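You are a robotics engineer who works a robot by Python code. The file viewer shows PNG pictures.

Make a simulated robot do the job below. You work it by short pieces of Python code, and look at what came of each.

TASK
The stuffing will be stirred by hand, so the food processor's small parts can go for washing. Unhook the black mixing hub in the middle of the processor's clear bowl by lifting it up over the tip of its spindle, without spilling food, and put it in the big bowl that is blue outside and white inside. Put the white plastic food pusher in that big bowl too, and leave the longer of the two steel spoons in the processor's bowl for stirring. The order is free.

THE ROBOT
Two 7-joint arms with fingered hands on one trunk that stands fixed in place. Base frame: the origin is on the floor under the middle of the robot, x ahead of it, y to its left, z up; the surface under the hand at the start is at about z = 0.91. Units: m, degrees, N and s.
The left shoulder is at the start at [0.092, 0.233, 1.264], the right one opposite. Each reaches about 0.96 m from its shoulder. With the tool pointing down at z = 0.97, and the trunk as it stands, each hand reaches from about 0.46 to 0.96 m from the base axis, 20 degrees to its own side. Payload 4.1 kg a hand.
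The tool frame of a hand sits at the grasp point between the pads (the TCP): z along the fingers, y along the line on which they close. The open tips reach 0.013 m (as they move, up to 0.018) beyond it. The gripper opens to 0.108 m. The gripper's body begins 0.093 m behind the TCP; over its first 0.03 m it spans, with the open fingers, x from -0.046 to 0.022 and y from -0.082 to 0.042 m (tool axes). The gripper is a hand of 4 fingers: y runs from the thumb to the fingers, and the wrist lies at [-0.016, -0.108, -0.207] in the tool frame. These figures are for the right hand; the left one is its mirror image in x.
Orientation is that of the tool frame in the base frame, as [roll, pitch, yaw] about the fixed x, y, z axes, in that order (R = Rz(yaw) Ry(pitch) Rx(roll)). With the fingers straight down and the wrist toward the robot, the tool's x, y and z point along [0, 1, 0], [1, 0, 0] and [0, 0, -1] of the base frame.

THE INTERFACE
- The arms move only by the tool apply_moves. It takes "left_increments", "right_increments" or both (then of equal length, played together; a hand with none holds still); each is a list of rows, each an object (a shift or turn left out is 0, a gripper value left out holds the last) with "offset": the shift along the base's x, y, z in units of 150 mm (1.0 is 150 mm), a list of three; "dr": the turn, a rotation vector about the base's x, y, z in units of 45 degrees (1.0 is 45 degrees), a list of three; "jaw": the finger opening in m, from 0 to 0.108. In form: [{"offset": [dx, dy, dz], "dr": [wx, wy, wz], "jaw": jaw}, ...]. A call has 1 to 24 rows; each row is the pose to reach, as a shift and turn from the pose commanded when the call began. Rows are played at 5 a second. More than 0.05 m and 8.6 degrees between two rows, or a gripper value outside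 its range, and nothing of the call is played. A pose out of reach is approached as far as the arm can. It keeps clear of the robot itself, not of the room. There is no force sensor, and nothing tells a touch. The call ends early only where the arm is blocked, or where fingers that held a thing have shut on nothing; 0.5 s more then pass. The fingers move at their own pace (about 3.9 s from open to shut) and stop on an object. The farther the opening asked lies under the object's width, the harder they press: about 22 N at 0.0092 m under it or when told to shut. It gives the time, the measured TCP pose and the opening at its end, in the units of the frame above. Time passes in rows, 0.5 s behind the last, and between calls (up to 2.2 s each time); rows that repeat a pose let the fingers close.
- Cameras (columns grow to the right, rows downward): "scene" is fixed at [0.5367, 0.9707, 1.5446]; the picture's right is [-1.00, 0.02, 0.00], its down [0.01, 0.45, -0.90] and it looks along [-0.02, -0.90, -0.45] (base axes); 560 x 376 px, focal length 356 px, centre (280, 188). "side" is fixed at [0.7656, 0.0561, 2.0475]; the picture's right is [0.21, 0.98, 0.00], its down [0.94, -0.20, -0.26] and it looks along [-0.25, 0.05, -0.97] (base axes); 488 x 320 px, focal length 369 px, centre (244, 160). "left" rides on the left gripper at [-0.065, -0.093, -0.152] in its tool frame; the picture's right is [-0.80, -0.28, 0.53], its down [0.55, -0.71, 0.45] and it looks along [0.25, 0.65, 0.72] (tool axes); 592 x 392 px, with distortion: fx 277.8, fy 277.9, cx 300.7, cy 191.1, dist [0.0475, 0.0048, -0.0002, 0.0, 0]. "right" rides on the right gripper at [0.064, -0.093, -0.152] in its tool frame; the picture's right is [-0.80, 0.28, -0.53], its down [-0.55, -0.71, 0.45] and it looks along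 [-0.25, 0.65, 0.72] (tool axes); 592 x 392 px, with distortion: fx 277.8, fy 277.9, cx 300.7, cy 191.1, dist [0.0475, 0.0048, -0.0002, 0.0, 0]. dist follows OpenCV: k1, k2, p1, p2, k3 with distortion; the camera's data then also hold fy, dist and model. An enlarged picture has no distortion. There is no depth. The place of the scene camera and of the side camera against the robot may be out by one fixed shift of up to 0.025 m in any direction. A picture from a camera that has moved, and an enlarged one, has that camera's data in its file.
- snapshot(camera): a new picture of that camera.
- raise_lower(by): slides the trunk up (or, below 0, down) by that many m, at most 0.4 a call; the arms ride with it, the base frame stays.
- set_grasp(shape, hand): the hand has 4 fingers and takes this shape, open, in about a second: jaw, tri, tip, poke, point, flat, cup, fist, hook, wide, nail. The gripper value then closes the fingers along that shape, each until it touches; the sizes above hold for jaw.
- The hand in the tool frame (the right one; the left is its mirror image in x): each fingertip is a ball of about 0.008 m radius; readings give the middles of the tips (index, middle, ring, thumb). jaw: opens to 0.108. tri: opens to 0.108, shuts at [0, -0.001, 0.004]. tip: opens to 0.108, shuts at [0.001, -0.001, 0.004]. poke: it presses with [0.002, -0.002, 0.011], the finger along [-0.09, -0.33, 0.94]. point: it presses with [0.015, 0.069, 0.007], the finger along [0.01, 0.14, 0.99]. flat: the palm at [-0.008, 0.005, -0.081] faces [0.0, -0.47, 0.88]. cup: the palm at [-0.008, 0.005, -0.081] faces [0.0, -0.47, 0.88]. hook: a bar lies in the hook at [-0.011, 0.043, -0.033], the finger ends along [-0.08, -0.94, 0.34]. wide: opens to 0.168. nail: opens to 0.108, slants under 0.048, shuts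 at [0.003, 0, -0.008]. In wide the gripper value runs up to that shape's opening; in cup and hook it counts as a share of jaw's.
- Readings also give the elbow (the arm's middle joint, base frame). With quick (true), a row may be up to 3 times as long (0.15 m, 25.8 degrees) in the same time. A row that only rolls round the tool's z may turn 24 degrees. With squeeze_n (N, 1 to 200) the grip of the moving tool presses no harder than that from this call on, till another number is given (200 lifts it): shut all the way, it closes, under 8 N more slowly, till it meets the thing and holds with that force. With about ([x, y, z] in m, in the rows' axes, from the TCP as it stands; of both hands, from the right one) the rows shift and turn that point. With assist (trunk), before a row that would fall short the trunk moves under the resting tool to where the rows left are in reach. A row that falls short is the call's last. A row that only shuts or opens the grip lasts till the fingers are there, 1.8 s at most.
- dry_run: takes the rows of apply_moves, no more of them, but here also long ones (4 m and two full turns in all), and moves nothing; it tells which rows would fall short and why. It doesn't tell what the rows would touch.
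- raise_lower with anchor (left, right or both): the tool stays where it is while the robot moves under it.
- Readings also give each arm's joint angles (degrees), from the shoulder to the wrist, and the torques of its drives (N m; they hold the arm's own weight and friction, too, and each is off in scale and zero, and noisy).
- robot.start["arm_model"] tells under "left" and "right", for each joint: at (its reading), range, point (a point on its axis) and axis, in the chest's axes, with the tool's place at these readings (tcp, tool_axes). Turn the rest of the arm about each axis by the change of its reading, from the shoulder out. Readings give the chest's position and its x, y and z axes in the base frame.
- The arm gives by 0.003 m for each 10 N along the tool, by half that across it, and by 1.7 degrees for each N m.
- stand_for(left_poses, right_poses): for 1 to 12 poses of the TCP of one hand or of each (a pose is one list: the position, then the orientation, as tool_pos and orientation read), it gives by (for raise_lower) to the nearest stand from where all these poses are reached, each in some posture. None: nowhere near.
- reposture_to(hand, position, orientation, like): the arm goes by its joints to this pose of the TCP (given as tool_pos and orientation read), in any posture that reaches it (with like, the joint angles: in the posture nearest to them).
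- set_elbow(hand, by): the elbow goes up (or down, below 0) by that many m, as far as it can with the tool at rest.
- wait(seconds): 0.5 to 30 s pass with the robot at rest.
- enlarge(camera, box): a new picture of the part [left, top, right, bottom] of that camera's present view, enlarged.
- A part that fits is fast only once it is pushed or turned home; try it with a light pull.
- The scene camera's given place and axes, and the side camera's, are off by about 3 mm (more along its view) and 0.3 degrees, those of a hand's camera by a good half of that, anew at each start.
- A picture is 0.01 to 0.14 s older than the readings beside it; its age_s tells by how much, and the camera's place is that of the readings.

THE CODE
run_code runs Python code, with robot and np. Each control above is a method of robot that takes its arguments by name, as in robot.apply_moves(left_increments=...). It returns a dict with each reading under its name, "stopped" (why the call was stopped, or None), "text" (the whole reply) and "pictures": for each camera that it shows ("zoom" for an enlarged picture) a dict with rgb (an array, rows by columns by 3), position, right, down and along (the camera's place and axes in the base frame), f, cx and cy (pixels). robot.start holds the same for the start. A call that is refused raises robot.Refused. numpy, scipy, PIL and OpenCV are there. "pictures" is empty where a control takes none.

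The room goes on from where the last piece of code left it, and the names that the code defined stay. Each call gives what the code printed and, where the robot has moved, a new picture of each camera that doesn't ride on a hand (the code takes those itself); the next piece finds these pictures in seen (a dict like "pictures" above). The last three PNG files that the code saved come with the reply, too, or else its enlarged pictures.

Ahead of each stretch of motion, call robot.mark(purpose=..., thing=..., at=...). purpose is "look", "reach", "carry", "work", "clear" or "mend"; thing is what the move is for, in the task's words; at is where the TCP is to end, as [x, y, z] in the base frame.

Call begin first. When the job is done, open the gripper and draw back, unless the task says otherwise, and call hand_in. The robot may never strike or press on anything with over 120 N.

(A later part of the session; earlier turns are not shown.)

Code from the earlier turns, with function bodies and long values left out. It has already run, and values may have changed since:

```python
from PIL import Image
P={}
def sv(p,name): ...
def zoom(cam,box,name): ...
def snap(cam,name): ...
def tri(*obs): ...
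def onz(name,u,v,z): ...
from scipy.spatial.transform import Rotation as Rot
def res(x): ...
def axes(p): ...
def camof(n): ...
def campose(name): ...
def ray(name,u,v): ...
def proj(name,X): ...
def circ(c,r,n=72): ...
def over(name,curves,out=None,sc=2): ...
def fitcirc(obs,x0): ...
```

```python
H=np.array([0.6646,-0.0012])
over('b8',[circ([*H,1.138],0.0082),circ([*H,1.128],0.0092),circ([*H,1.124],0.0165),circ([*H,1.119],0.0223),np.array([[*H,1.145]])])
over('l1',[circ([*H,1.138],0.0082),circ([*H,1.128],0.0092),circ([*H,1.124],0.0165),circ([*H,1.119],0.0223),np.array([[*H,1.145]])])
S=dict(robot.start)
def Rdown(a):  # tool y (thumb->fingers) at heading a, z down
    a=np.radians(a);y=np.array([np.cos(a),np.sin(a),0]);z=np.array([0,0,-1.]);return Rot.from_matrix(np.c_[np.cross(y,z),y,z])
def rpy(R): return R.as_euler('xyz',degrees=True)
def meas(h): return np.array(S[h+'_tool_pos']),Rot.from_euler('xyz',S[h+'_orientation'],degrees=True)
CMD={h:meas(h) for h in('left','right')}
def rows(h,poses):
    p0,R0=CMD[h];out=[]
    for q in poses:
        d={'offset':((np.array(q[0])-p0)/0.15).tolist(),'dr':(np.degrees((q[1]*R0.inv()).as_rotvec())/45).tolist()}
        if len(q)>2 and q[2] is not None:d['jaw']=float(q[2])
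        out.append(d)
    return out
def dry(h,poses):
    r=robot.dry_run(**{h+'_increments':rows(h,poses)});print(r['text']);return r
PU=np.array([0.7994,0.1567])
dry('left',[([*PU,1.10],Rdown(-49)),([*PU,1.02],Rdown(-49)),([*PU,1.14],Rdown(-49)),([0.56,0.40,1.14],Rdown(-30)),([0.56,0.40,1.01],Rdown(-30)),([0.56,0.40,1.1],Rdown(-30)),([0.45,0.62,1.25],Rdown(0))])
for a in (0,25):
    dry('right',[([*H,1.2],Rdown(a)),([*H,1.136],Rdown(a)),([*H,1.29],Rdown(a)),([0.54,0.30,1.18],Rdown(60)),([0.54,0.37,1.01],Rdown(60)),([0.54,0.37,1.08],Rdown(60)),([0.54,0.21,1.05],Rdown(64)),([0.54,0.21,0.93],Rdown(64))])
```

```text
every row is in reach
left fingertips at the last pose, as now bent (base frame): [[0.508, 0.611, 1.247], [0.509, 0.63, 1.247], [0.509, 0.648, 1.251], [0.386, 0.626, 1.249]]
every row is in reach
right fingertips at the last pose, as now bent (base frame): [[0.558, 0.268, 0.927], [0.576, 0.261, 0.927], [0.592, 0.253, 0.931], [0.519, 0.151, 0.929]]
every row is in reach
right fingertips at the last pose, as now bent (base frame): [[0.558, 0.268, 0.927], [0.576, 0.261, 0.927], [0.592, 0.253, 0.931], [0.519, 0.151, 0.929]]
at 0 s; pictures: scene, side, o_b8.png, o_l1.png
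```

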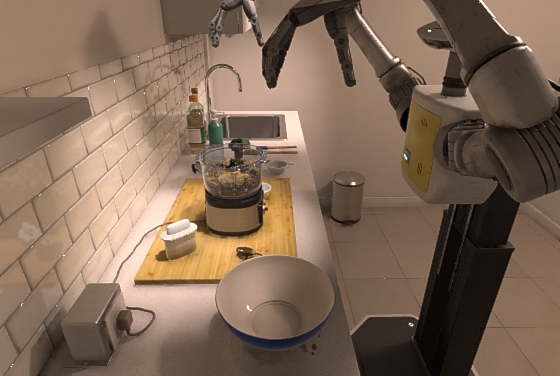

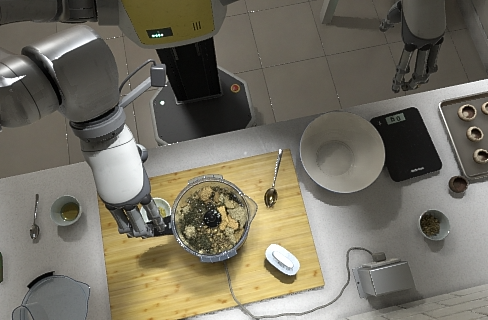

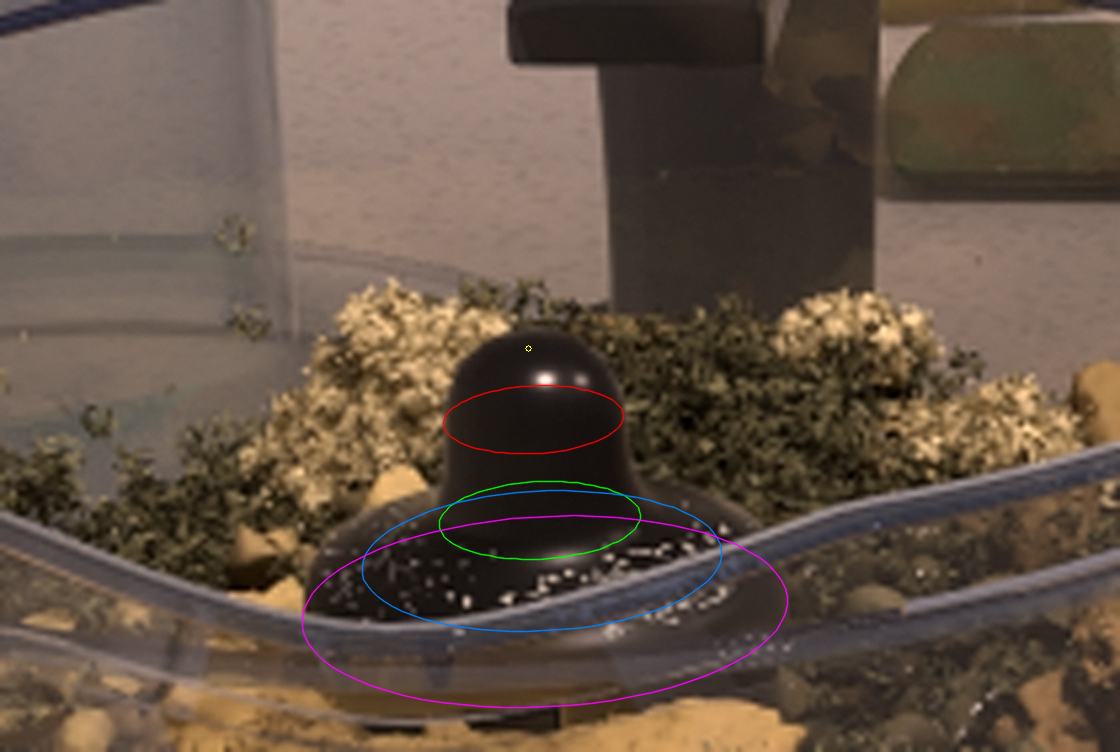

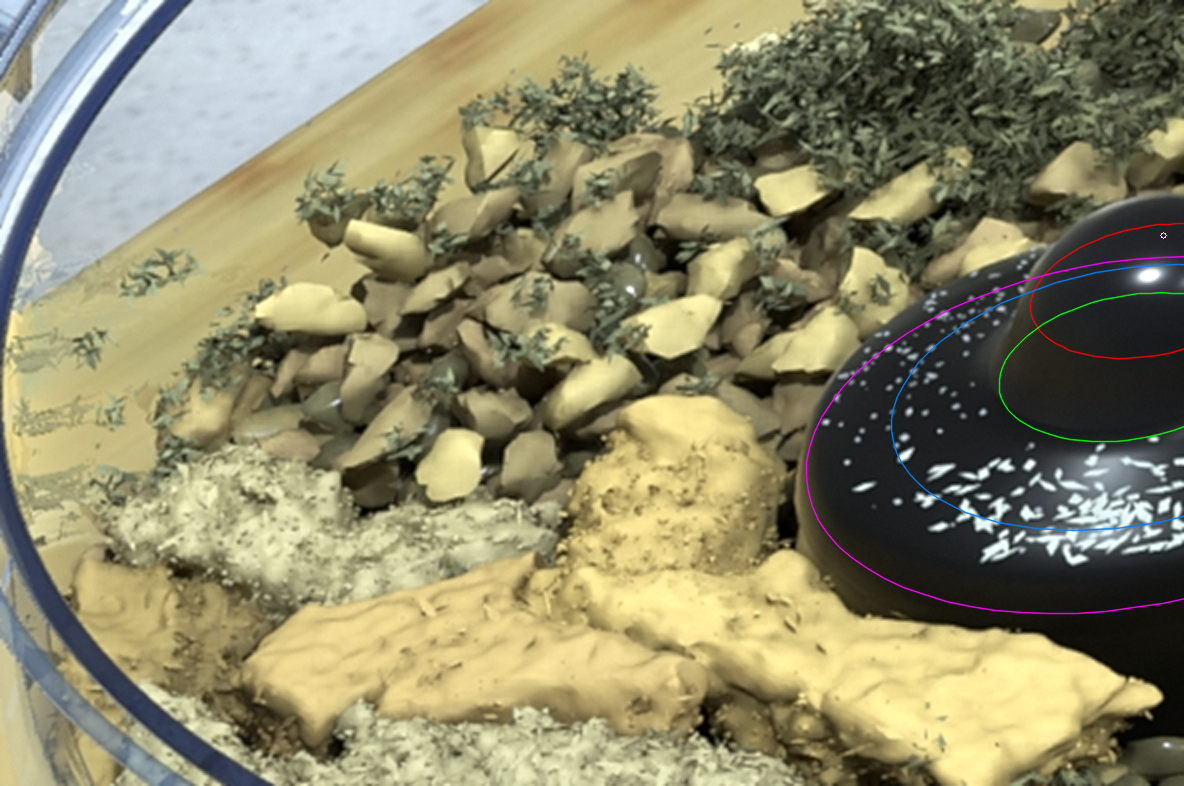

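```python
print('spout',tri(('a',367,120),('r3',105,88)))
print('shelf wall corner',tri(('scene0',0,97),('l0',153,78)),'front',onz('scene0',88,97,1.40),onz('scene0',88,97,1.45))
print('wall foot',onz('scene0',181,157,0.912),onz('r0',300,240,0.912),onz('r0',100,124,0.912))
print('cabinet',[ (lambda c,d:(c+d*(0.97-c[0])/d[0]).round(3))(*ray('scene0',164,35))])
from scipy.ndimage import gaussian_filter1d
def path(h,wps,vmax=0.04,wmax=7.0,blend=0.03,acc=3,n=None):
    """wps: list of (pos,R,jaw); smooth rows from the commanded pose"""
    p0,R0=CMD[h];W=[(np.array(p0),R0,JAW[h])]
    for w in wps: W.append((np.array(w[0],float),w[1] if w[1] is not None else W[-1][1],w[2] if len(w)>2 and w[2] is not None else W[-1][2]))
    V=np.array([np.r_[w[0],(w[1]*R0.inv()).as_rotvec(),w[2]] for w in W])
    L=[max(np.linalg.norm(V[i+1,:3]-V[i,:3]),np.degrees((W[i+1][1]*W[i][1].inv()).magnitude())*vmax/wmax,1e-4) for i in range(len(W)-1)]
    s=np.r_[0,np.cumsum(L)]
    def at(t):
        for i in range(1,len(W)-1):
            b=min(blend,L[i-1]/2,L[i]/2)
            if abs(t-s[i])<b:
                u=(t-s[i]+b)/(2*b);A=V[i]+(V[i-1]-V[i])*b/L[i-1];B=V[i]+(V[i+1]-V[i])*b/L[i]
                return (1-u)**2*A+2*u*(1-u)*V[i]+u*u*B
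        return np.array([np.interp(t,s,V[:,k]) for k in range(7)])
    a0,a1=(acc,acc) if np.isscalar(acc) else acc
    m=n or 1
    while True:
        k=np.arange(m);v=np.minimum(1,np.minimum((k+1)/(a0+1),(m-k)/(a1+1)))
        if n or v.sum()*vmax>=s[-1]:break
        m+=1
    out=[]
    for t in np.cumsum(v)/v.sum()*s[-1]:
        q=at(t);out.append((q[:3],Rot.from_rotvec(q[3:6])*R0,float(np.clip(q[6],0,0.108))))
    return out
JAW={'left':0.108,'right':0.108}
def show(h):
    print('t',S['time_s'],'stopped',S['stopped'],h,S[h+'_tool_pos'],S[h+'_orientation'],'w',S[h+'_width']);print(' tips',S[h+'_fingertips']);print(' q',S[h+'_joint angles'],'tau',S[h+'_joint torques'],'elbow',S[h+'_elbow'])
def play(h,poses,**kw):
    global S
    assert len(poses)<=24,len(poses)
    r=robot.apply_moves(**{h+'_increments':rows(h,poses)},**kw);S.update(r)
    if r['stopped']: print(r['text']);CMD[h]=meas(h)
    else: CMD[h]=(np.array(poses[-1][0],float),poses[-1][1])
    if len(poses[-1])>2 and poses[-1][2] is not None: JAW[h]=poses[-1][2]
    show(h);return r
pp=path('left',[([0.775,0.20,1.17],Rdown(-45),0.055),([*PU,1.07],Rdown(-49),0.05)],blend=0.06)
print(len(pp))
for q in pp: print(q[0].round(3),(q[0]+q[1].apply([-0.065,-0.093,-0.152])).round(3),round(q[2],3))
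```

```text
spout (array([0.6615, 0.113 , 1.1513]), [0.0007, 0.0007])
shelf wall corner (array([0.8762, 0.5303, 1.4571]), [0.0144, 0.0144]) front [0.8694 0.3311 1.4   ] [0.7508 0.5625 1.45  ]
wall foot [ 0.9841 -0.6184  0.912 ] [ 1.0041 -0.305   0.912 ] [0.9809 0.3078 0.912 ]
cabinet [array([ 0.97, -0.55,  1.45])]
17
[0.49  0.389 1.433] [0.396 0.325 1.585] 0.107
[0.503 0.38  1.421] [0.407 0.32  1.573] 0.104
[0.523 0.367 1.403] [0.424 0.312 1.555] 0.101
[0.549 0.35  1.379] [0.446 0.302 1.531] 0.096
[0.575 0.332 1.355] [0.469 0.292 1.507] 0.091
[0.601 0.315 1.331] [0.493 0.282 1.483] 0.087
[0.627 0.298 1.306] [0.517 0.273 1.459] 0.082
[0.653 0.281 1.282] [0.541 0.263 1.434] 0.077
[0.679 0.263 1.258] [0.566 0.254 1.41 ] 0.072
[0.705 0.246 1.234] [0.592 0.245 1.386] 0.068
[0.731 0.229 1.21 ] [0.618 0.235 1.362] 0.063
[0.756 0.212 1.185] [0.643 0.226 1.337] 0.058
[0.774 0.195 1.156] [0.662 0.215 1.308] 0.055
[0.786 0.18  1.123] [0.675 0.203 1.275] 0.053
[0.793 0.168 1.097] [0.682 0.194 1.249] 0.051
[0.797 0.161 1.079] [0.687 0.187 1.231] 0.05
[0.799 0.157 1.07 ] [0.689 0.184 1.222] 0.05
at 0 s; pictures: none, as the robot has not moved
```

```python
robot.mark(purpose='reach',thing='white plastic food pusher',at=[0.7994,0.1567,1.02])
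play('left',pp)
def sv(p,name):
    Image.fromarray(np.asarray(p['rgb']).astype(np.uint8)).save(name+'.png'); P[name]=p
def zoomat(cam,X,half,name):
    r=robot.snapshot(camera=cam);n={'left':'l','right':'r','side':'a','scene':'b'}[cam]+'_t';P[n]=r['pictures'][cam]
    u,v=proj(n,X)[0];Hh,Ww=P[n]['rgb'].shape[:2]
    zoom(cam,[int(max(0,u-1.5*half)),int(max(0,v-half)),int(min(Ww,u+1.5*half)),int(min(Hh,v+half))],name)
zoomat('left',[*PU,1.03],75,'l8')
zoomat('scene',[*PU,1.04],32,'b10')
```

```text
t 4.1 stopped None left [0.7988, 0.1569, 1.0694] [-180.0, 0.1, 40.9] w 0.0513
 tips [[-0.0078, 0.032, 0.0039], [0.0109, 0.0329, 0.0037], [0.0266, 0.0327, 0.0001], [0.0035, -0.0336, 0.0033]]
 q [70.6, 42.4, -48.1, 76.5, 80.2, -67.8, -6.3] tau [26.34, 6.97, 10.06, 2.26, -0.72, 0.58, 0.05] elbow [0.4335, 0.3983, 1.2063]
at 4 s; pictures: scene, side, l8.png, b10.png
```

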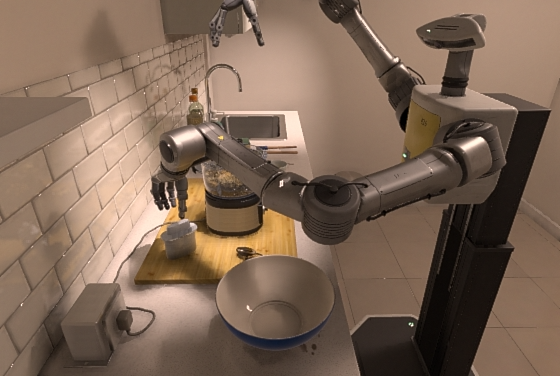

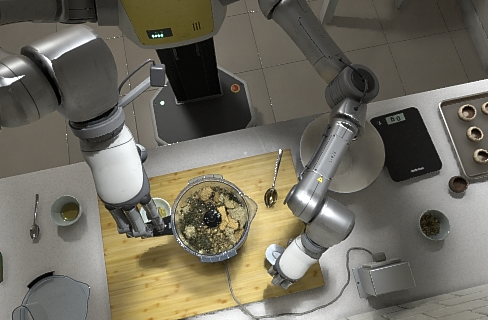

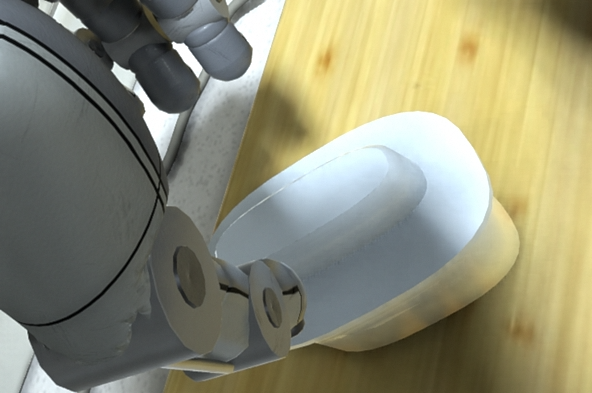

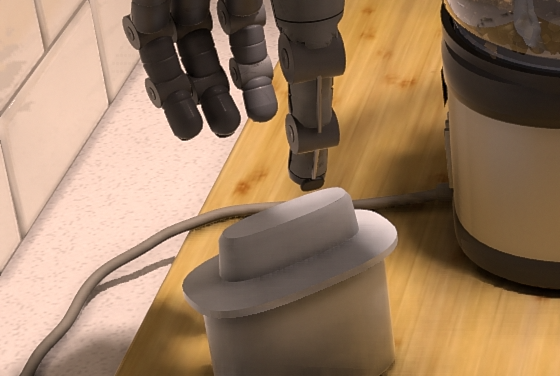

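```python
def tips(h):
    p,R=meas(h);return p+R.apply(np.array(S[h+'_fingertips']))
def sup(c,a,b,ang,e=3):
    t=np.linspace(0,2*np.pi,100);x=a*np.sign(np.cos(t))*abs(np.cos(t))**(2/e);y=b*np.sign(np.sin(t))*abs(np.sin(t))**(2/e)
    return np.array(c)+Rot.from_euler('z',ang,degrees=True).apply(np.c_[x,y,0*x])
cv=[sup([*PU,1.028],0.030,0.008,41),sup([*PU,1.005],0.034,0.011,41),sup([*PU,1.004],0.049,0.0275,41),sup([*PU,0.931],0.04,0.02,41)]+[t[None] for t in tips('left')]
over('l8',cv);over('b10',cv);over('b3',cv)
```

```text
at 4 s; pictures: o_l8.png, o_b10.png, o_b3.png
```

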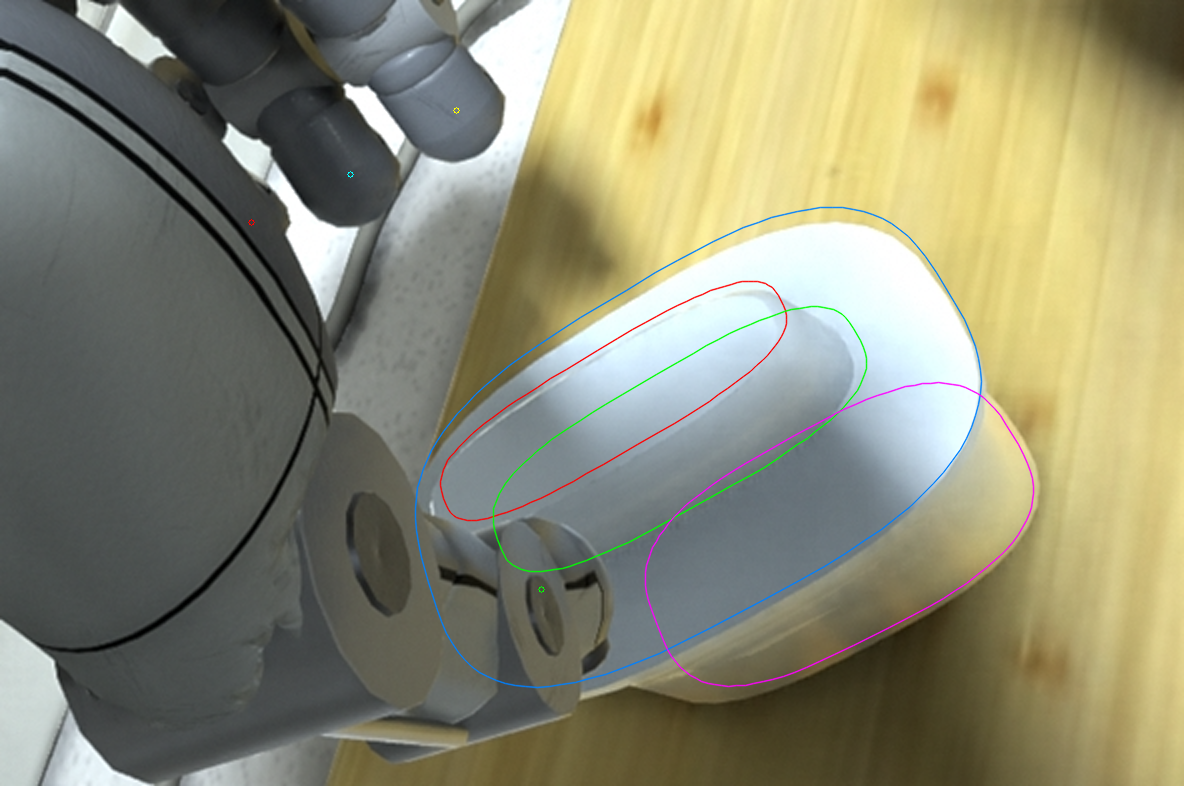

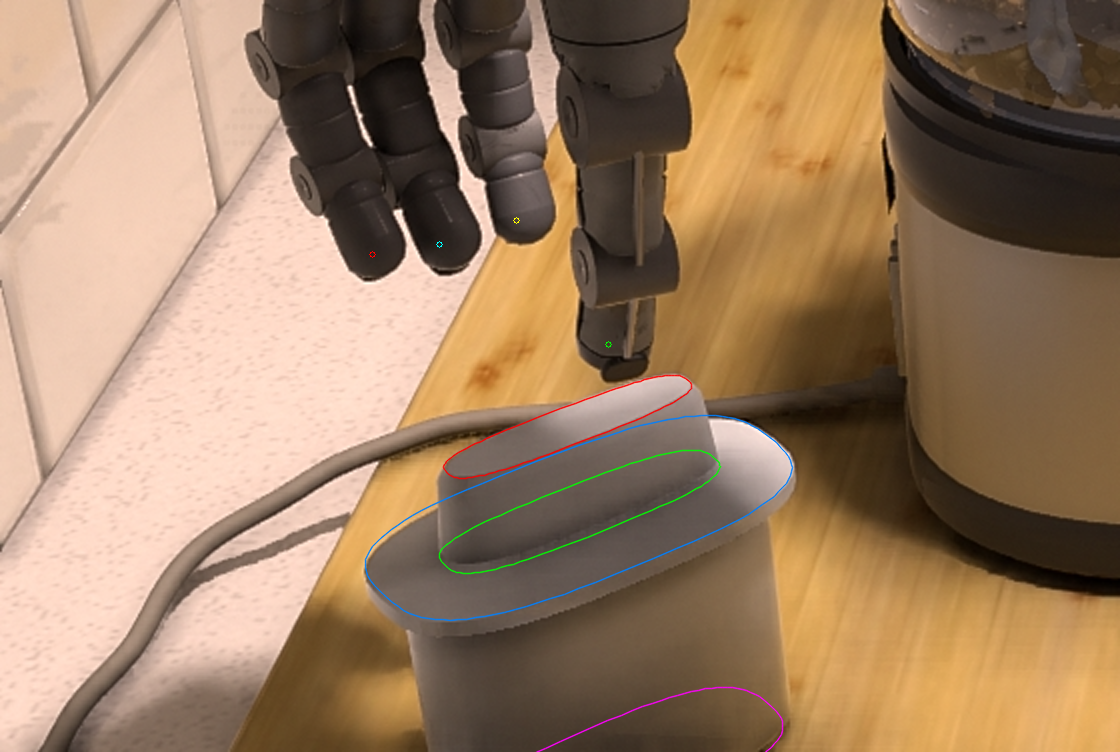

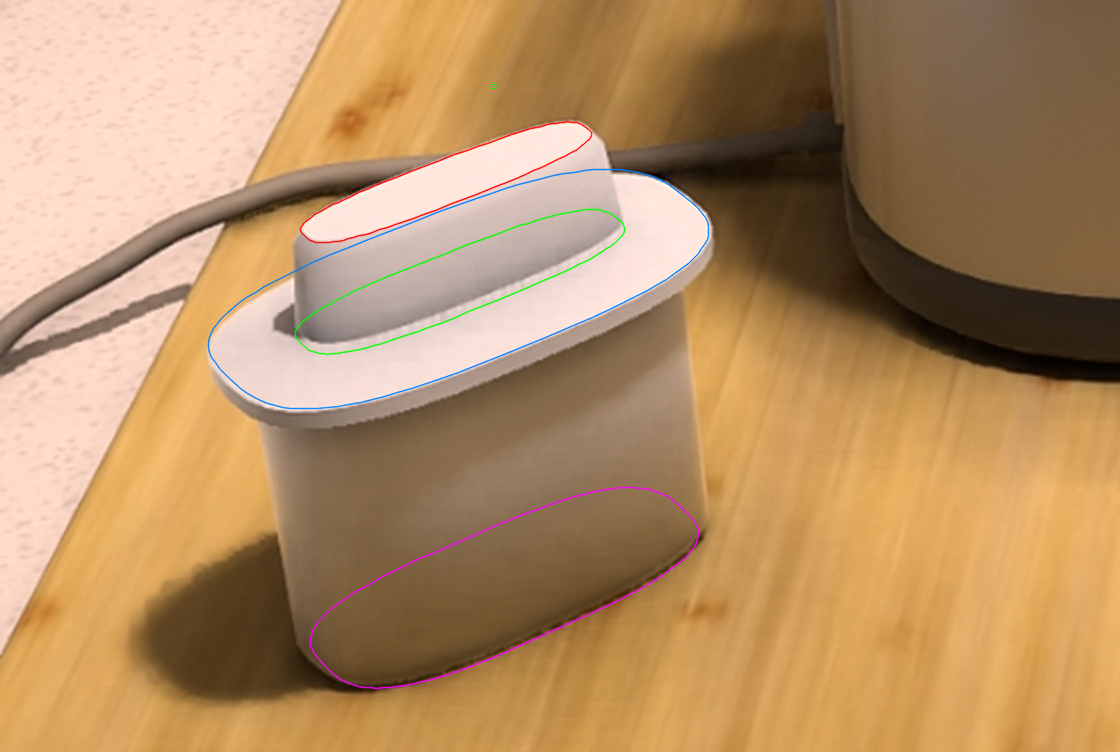

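```python
G=np.array([0.7988,0.1568,1.0215])
robot.mark(purpose='reach',thing='white plastic food pusher',at=G.tolist())
pp=path('left',[(G,Rdown(-49),0.036)],vmax=0.02,acc=(1,2))
pp+=[(G,Rdown(-49),0.0)]
play('left',pp,squeeze_n=14)
zoomat('left',[*PU,1.01],85,'l9')
zoomat('scene',[*PU,1.0],32,'b11')
```

```text
t 8.1 stopped None left [0.795, 0.1566, 1.0229] [180.0, 0.1, 41.1] w 0.0147
 tips [[-0.0077, 0.0122, 0.004], [0.0098, 0.0138, 0.005], [0.0284, 0.0121, 0.0001], [-0.0003, -0.0174, 0.0032]]
 q [66.7, 41.4, -48.9, 77.0, 77.6, -64.5, -6.6] tau [25.06, 8.42, 10.46, 3.03, -0.91, 0.62, 0.09] elbow [0.4306, 0.4035, 1.178]
at 8 s; pictures: scene, side, l9.png, b11.png
```

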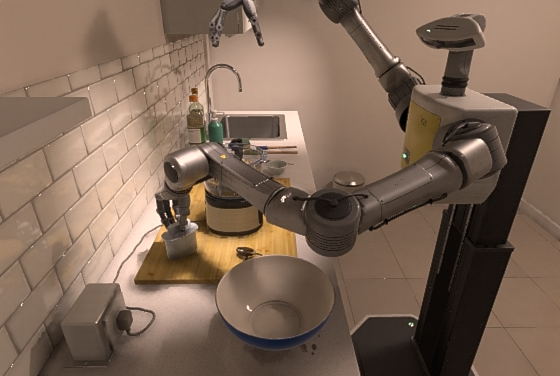

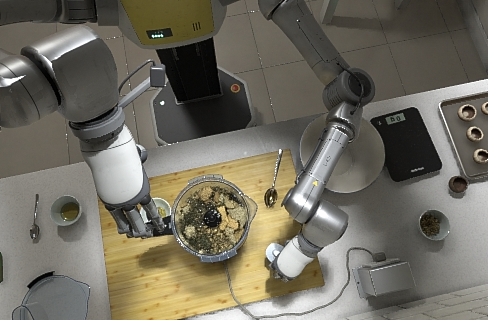

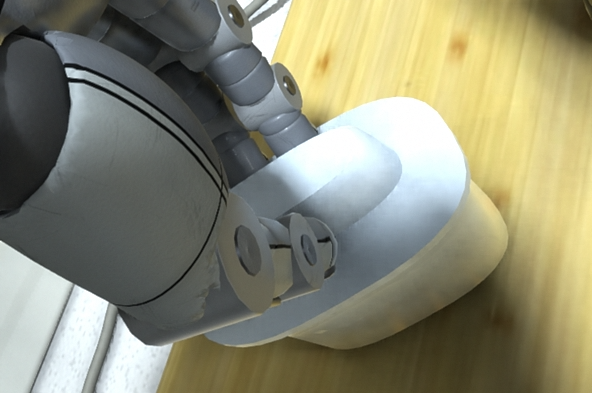

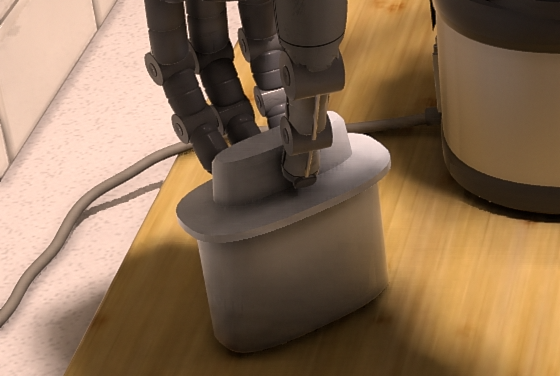

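```python
cv=cv[:4]+[t[None] for t in tips('left')]
over('l9',cv);over('b11',cv)
print(S['text'])
```

```text
time_s: 8.1
left_tool_pos: [0.795, 0.1566, 1.0229]
left_orientation: [180.0, 0.1, 41.1]
left_width: 0.0147
left_shape: jaw
left_fingertips: [[-0.0077, 0.0122, 0.004], [0.0098, 0.0138, 0.005], [0.0284, 0.0121, 0.0001], [-0.0003, -0.0174, 0.0032]]
left_joint angles: [66.7, 41.4, -48.9, 77.0, 77.6, -64.5, -6.6]
left_joint torques: [25.06, 8.42, 10.46, 3.03, -0.91, 0.62, 0.09]
left_elbow: [0.4306, 0.4035, 1.178]
right_tool_pos: [0.6383, -0.0702, 1.4598]
right_orientation: [-179.9, 0.0, 89.9]
right_width: 0.108
right_shape: jaw
right_fingertips: [[0.0094, 0.0606, 0.0039], [-0.0091, 0.0621, 0.0047], [-0.028, 0.0621, 0.0002], [-0.0065, -0.0613, 0.0015]]
right_joint angles: [136.4, 50.3, -99.0, 65.8, -70.4, 81.4, -138.3]
right_joint torques: [21.17, 4.57, 5.07, -6.83, 0.54, -0.62, 0.07]
right_elbow: [0.3178, -0.3308, 1.5672]
left joints allow a turn about the tool's z of: [40.0, -140.0]
trunk travel left (down, up): [-0.752, 0.188]
chest position: [0.0056, 0.0006, 1.2446]
chest axes: [[1.0, 0.0, -0.0049], [0.0, 1.0, -0.0004], [0.0049, 0.0004, 1.0]]
at 8 s; pictures: o_l9.png, o_b11.png
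```

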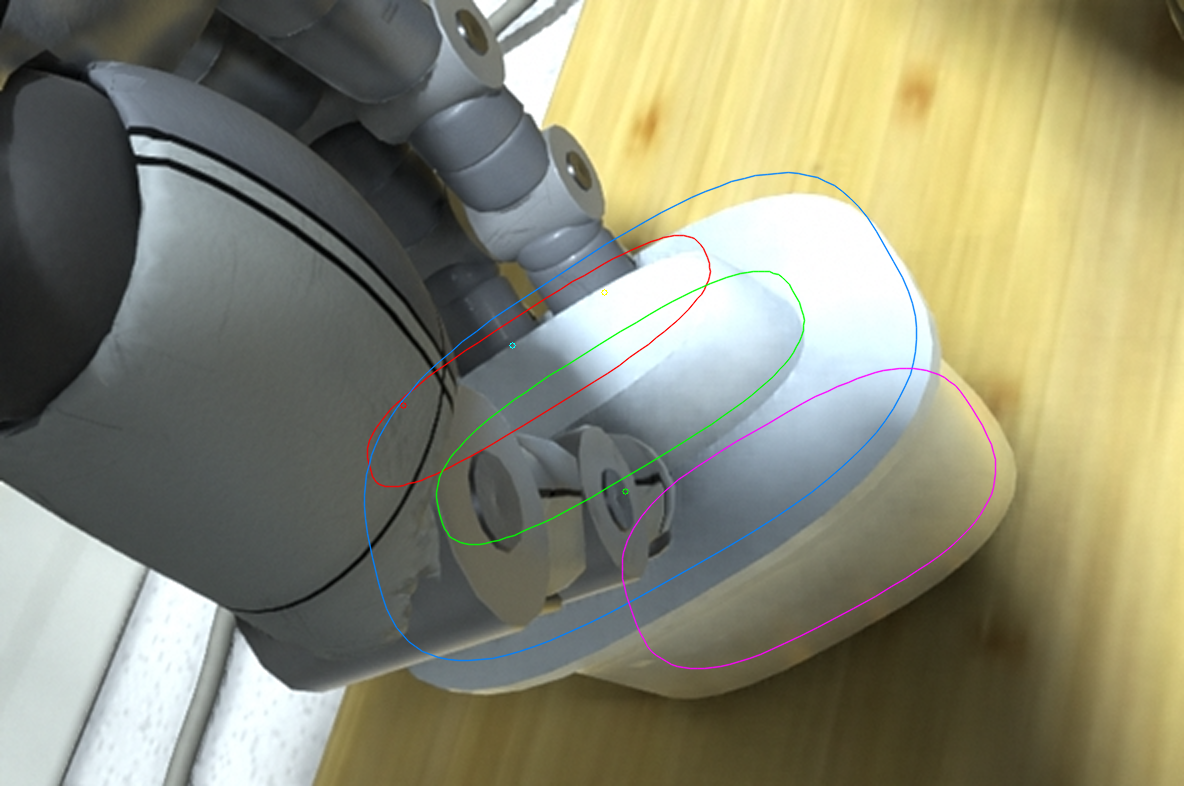

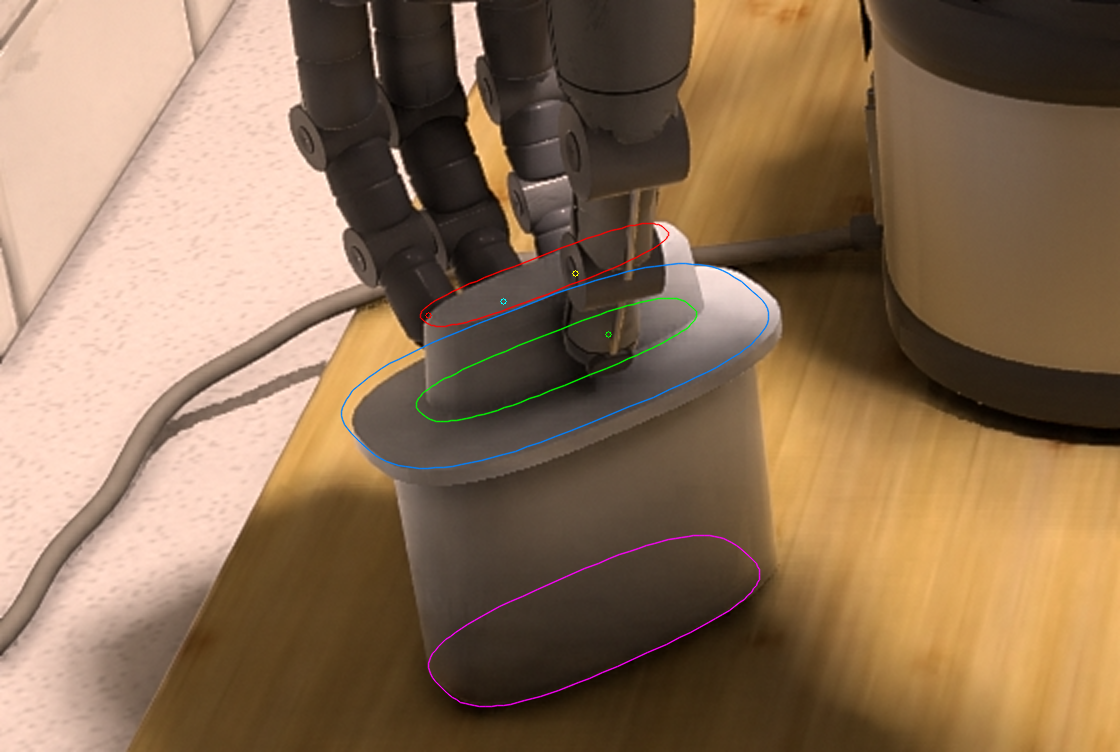

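```python
T=np.array([0.5205,0.4095,1.012])
robot.mark(purpose='carry',thing='white plastic food pusher',at=T.tolist())
pp=path('left',[([0.792,0.168,1.10],Rdown(-49)),([0.68,0.29,1.155],Rdown(-42)),([T[0]+0.005,T[1]-0.004,1.145],Rdown(-31)),([T[0],T[1],1.032],Rdown(-30))],vmax=0.032,blend=0.05)
print(len(pp));play('left',pp)
zoomat('left',[T[0],T[1],0.98],130,'l10')
zoomat('scene',[T[0],T[1],0.98],52,'b12')
```

```text
21
t 12.8 stopped None left [0.5169, 0.4093, 1.0347] [-180.0, 0.3, 60.1] w 0.0146
 tips [[-0.0088, 0.013, 0.0039], [0.0098, 0.0138, 0.005], [0.0272, 0.0123, 0.0003], [-0.0003, -0.0174, 0.0032]]
 q [24.1, 102.7, -34.7, 130.4, 82.5, -37.1, 17.0] tau [9.23, 16.43, 10.39, -0.84, -1.1, 0.68, 0.14] elbow [0.121, 0.6135, 1.3254]
at 13 s; pictures: scene, side, l10.png, b12.png
```

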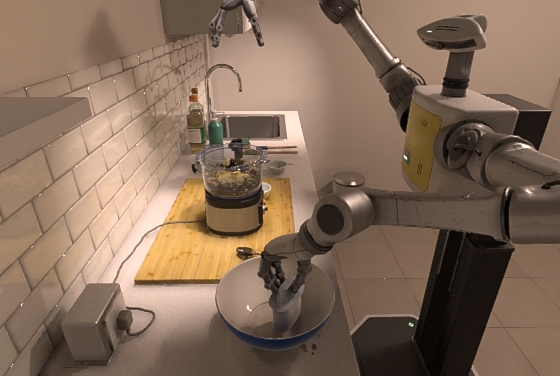

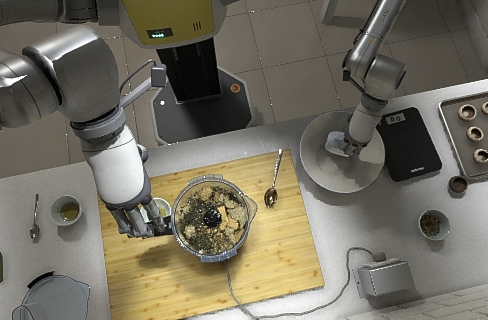

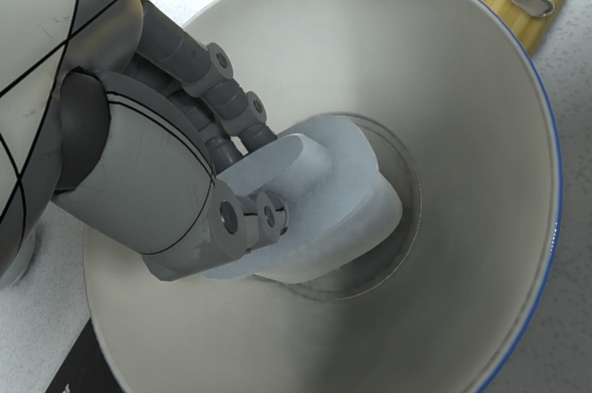

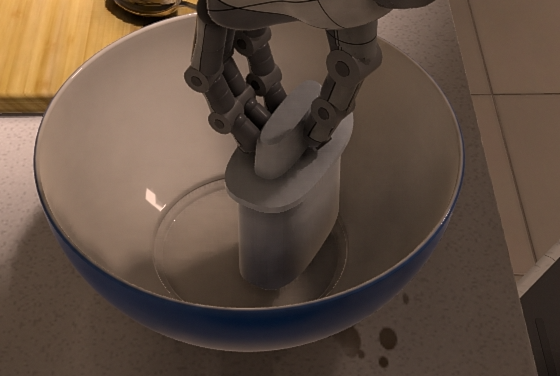

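```python
p,R=meas('left');c=p+R.apply([0,-0.0025,0])
B=np.array([0.5395,0.3988])
cv=[sup(c+[0,0,0.006],0.030,0.008,60),sup(c+[0,0,-0.018],0.049,0.0275,60),sup(c+[0,0,-0.091],0.04,0.02,60),circ([*B,0.920],0.055),circ([*B,0.9247],0.06),circ([*B,1.0103],0.1243)]
zoomat('side',[*B,0.97],45,'a10')
over('l10',cv);over('b12',cv);over('a10',cv)
```

```text
at 13 s; pictures: o_l10.png, o_b12.png, o_a10.png
```

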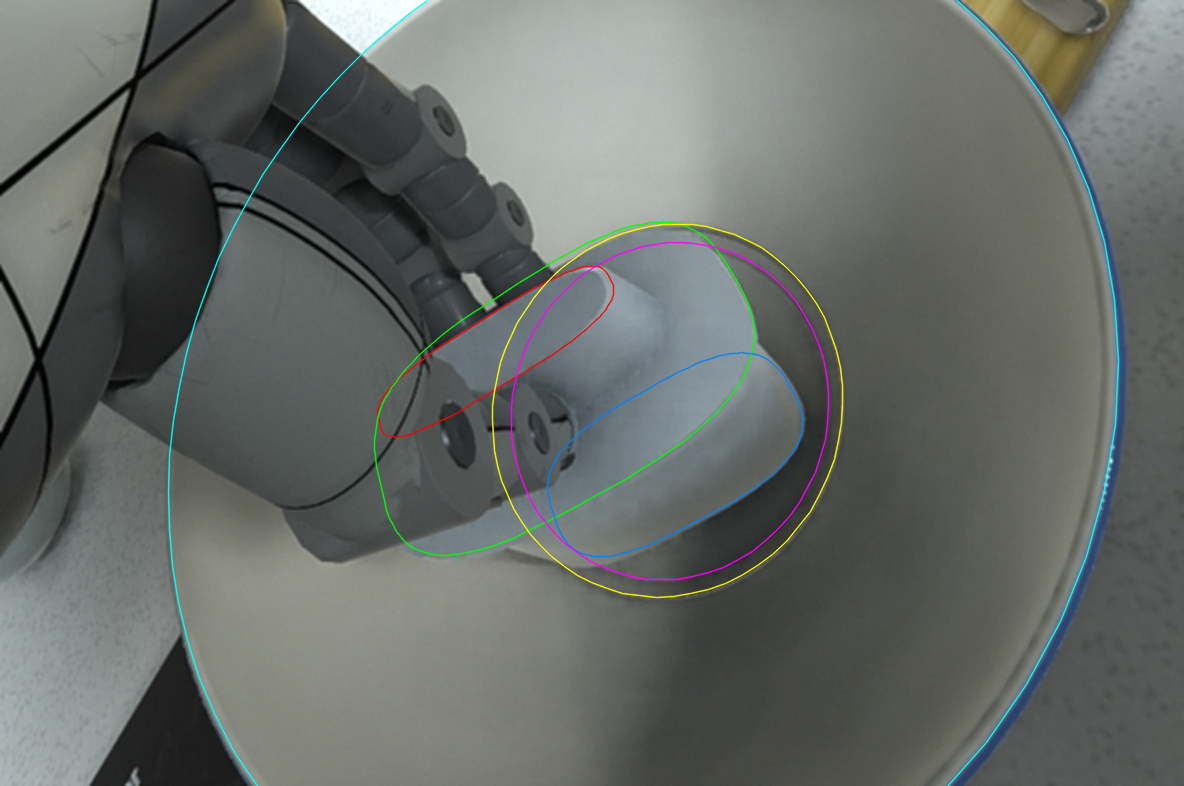

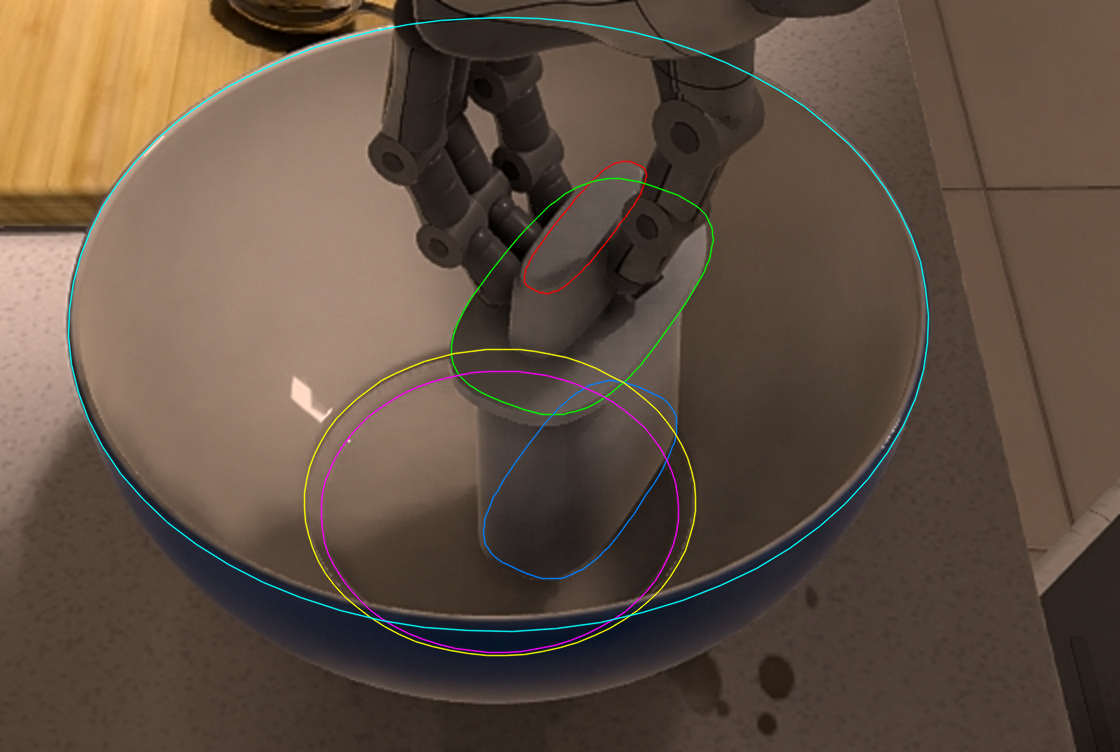

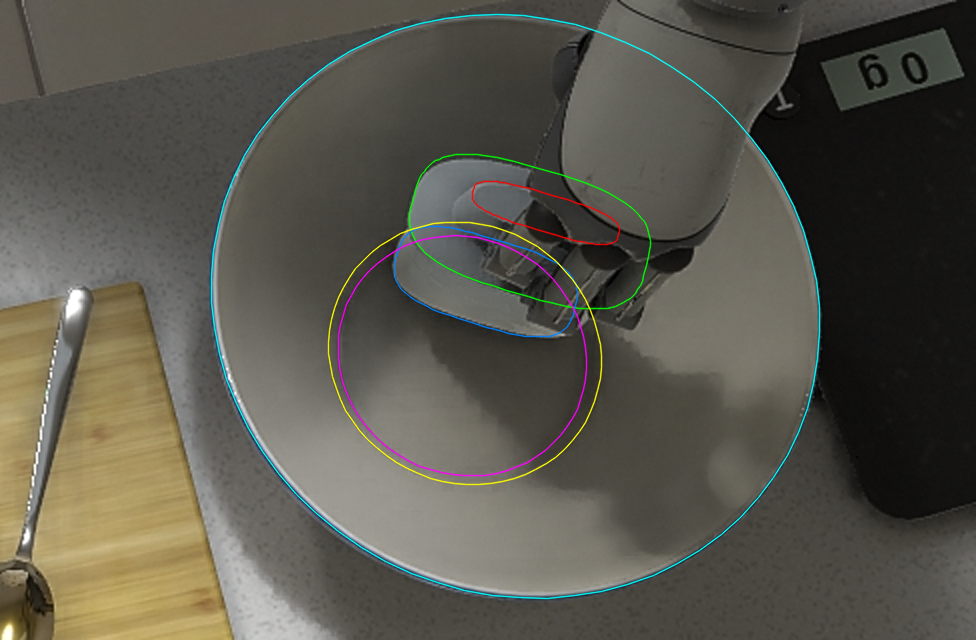

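```python
T=CMD['left'][0]+[0.0025,-0.0005,-0.0235]
robot.mark(purpose='carry',thing='white plastic food pusher',at=[0.5195,0.409,1.011])
play('left',path('left',[(T,Rdown(-30))],vmax=0.012,acc=(1,2)))
PARK=np.array([0.33,0.60,1.20])
dry('left',[(T+[0,0,0.07],Rdown(-30)),(PARK,Rdown(-30))])
zoom('scene',[200,250,350,355],'b13')
zoomat('left',[T[0],T[1],0.98],130,'l11')
```

```text
t 14.1 stopped None left [0.5208, 0.4087, 1.0095] [-180.0, 0.2, 60.1] w 0.0148
 tips [[-0.0078, 0.0129, 0.0045], [0.0098, 0.0138, 0.005], [0.0273, 0.0113, -0.0004], [-0.0003, -0.0174, 0.0032]]
 q [22.7, 99.6, -36.0, 129.5, 77.6, -36.8, 18.4] tau [9.71, 16.5, 9.93, -0.48, -1.15, 0.73, 0.12] elbow [0.1287, 0.6152, 1.3065]
every row is in reach
left fingertips at the last pose, as now bent (base frame): [[0.335, 0.586, 1.197], [0.344, 0.601, 1.197], [0.35, 0.617, 1.201], [0.312, 0.608, 1.198]]
at 14 s; pictures: scene, side, b13.png, l11.png
```

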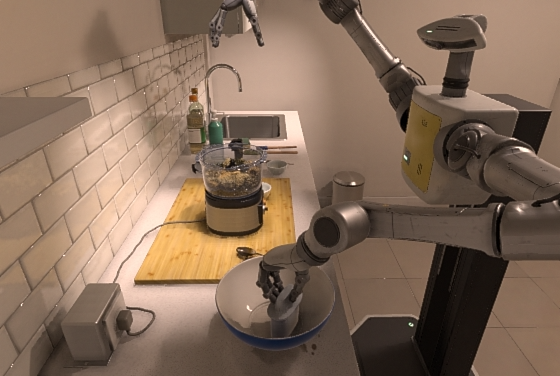

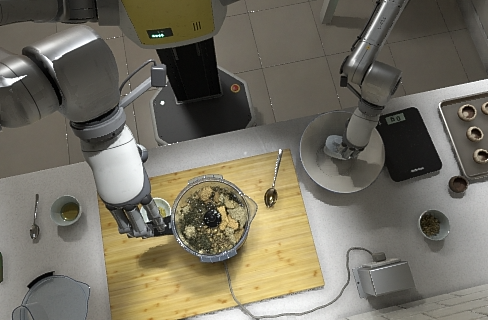

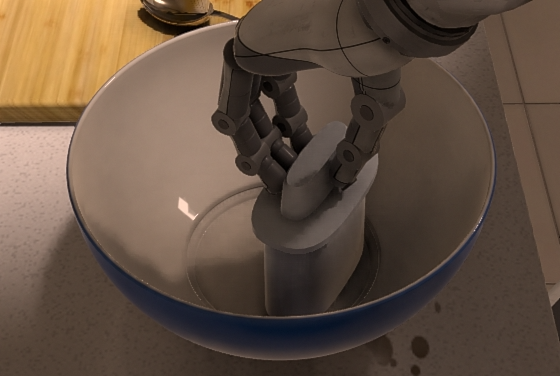

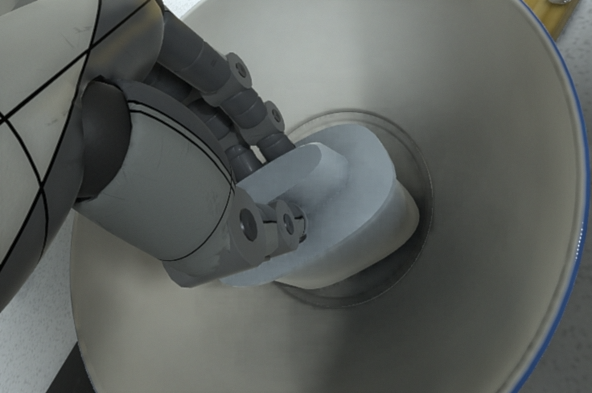

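```python
robot.mark(purpose='clear',thing='white plastic food pusher',at=PARK.tolist())
JAW['left']=0.04
pp=[(T,Rdown(-30),0.04)]+path('left',[(T+[0,0,0.085],None,0.045),(PARK,None,0.06)],vmax=0.04,blend=0.04)
play('left',pp)
snap('left','l12')
zoom('scene',[200,250,350,355],'b13')
show('right')
```

```text
t 19.1 stopped None left [0.3272, 0.5998, 1.1999] [-180.0, 0.2, 60.1] w 0.0595
 tips [[-0.0091, 0.0366, 0.0045], [0.01, 0.037, 0.004], [0.028, 0.0385, 0.0003], [0.004, -0.0381, 0.0034]]
 q [65.3, 140.3, -69.2, 114.1, 145.0, -59.0, -46.3] tau [0.2, 6.71, 9.79, -4.51, -0.35, 0.43, 0.1] elbow [-0.0758, 0.5311, 1.4405]
t 19.1 stopped None right [0.6369, -0.0695, 1.4575] [-179.9, 0.1, 89.9] w 0.108
 tips [[0.0094, 0.0606, 0.0039], [-0.0091, 0.0621, 0.0047], [-0.028, 0.0621, 0.0002], [-0.0065, -0.0613, 0.0015]]
 q [136.0, 50.2, -99.1, 65.5, -70.4, 81.2, -138.6] tau [21.77, 4.78, 5.1, -6.88, 0.55, -0.6, 0.02] elbow [0.3238, -0.331, 1.5647]
at 19 s; pictures: scene, side, l12.png, b13.png
```

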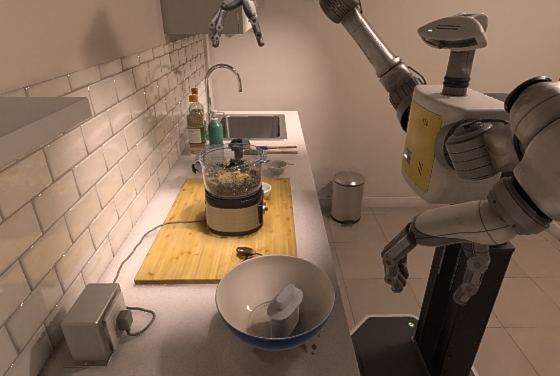

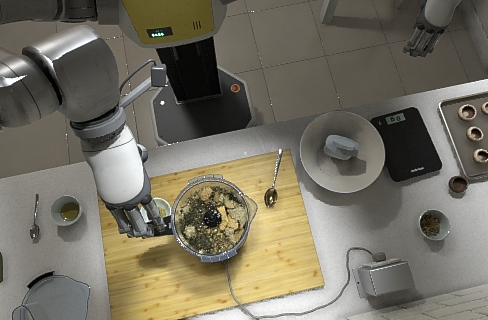

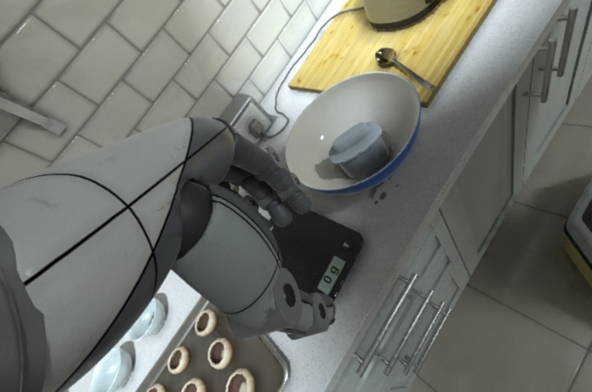

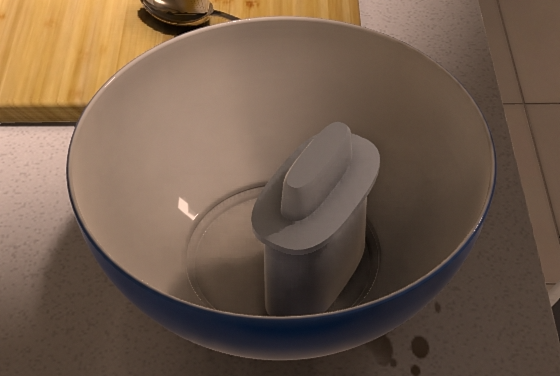

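```python
CMD['right']=(np.array([0.6371,-0.0701,1.4584]),CMD['right'][1])
robot.mark(purpose='reach',thing='black mixing hub',at=[0.6646,-0.0012,1.138])
pp=path('right',[([H[0]-0.002,H[1]-0.005,1.26],Rdown(22),0.05),([*H,1.175],Rdown(25),0.04)],vmax=0.035,blend=0.05)
print(len(pp));play('right',pp)
zoomat('right',[*H,1.15],70,'r10')
zoom('scene',[205,135,265,175],'b14')
zoom('side',[170,190,250,243],'a11')
cv=[circ([*H,1.138],0.0082),circ([*H,1.128],0.0092),circ([*H,1.119],0.0223)]+[t[None] for t in tips('right')]
over('r10',cv);over('b14',cv);over('a11',cv)
```

```text
12
t 22.7 stopped None right [0.6635, -0.0031, 1.1763] [-179.9, 0.0, 115.1] w 0.0405
 tips [[0.0081, 0.0283, 0.0038], [-0.01, 0.028, 0.0039], [-0.0274, 0.0282, 0.0002], [-0.002, -0.0281, 0.0026]]
 q [113.8, 47.4, -99.5, 86.6, -83.3, 49.1, -139.6] tau [25.54, 7.61, 7.62, -5.48, 0.73, -0.63, 0.05] elbow [0.4095, -0.351, 1.4537]
at 23 s; pictures: scene, side, o_r10.png, o_b14.png, o_a11.png
```

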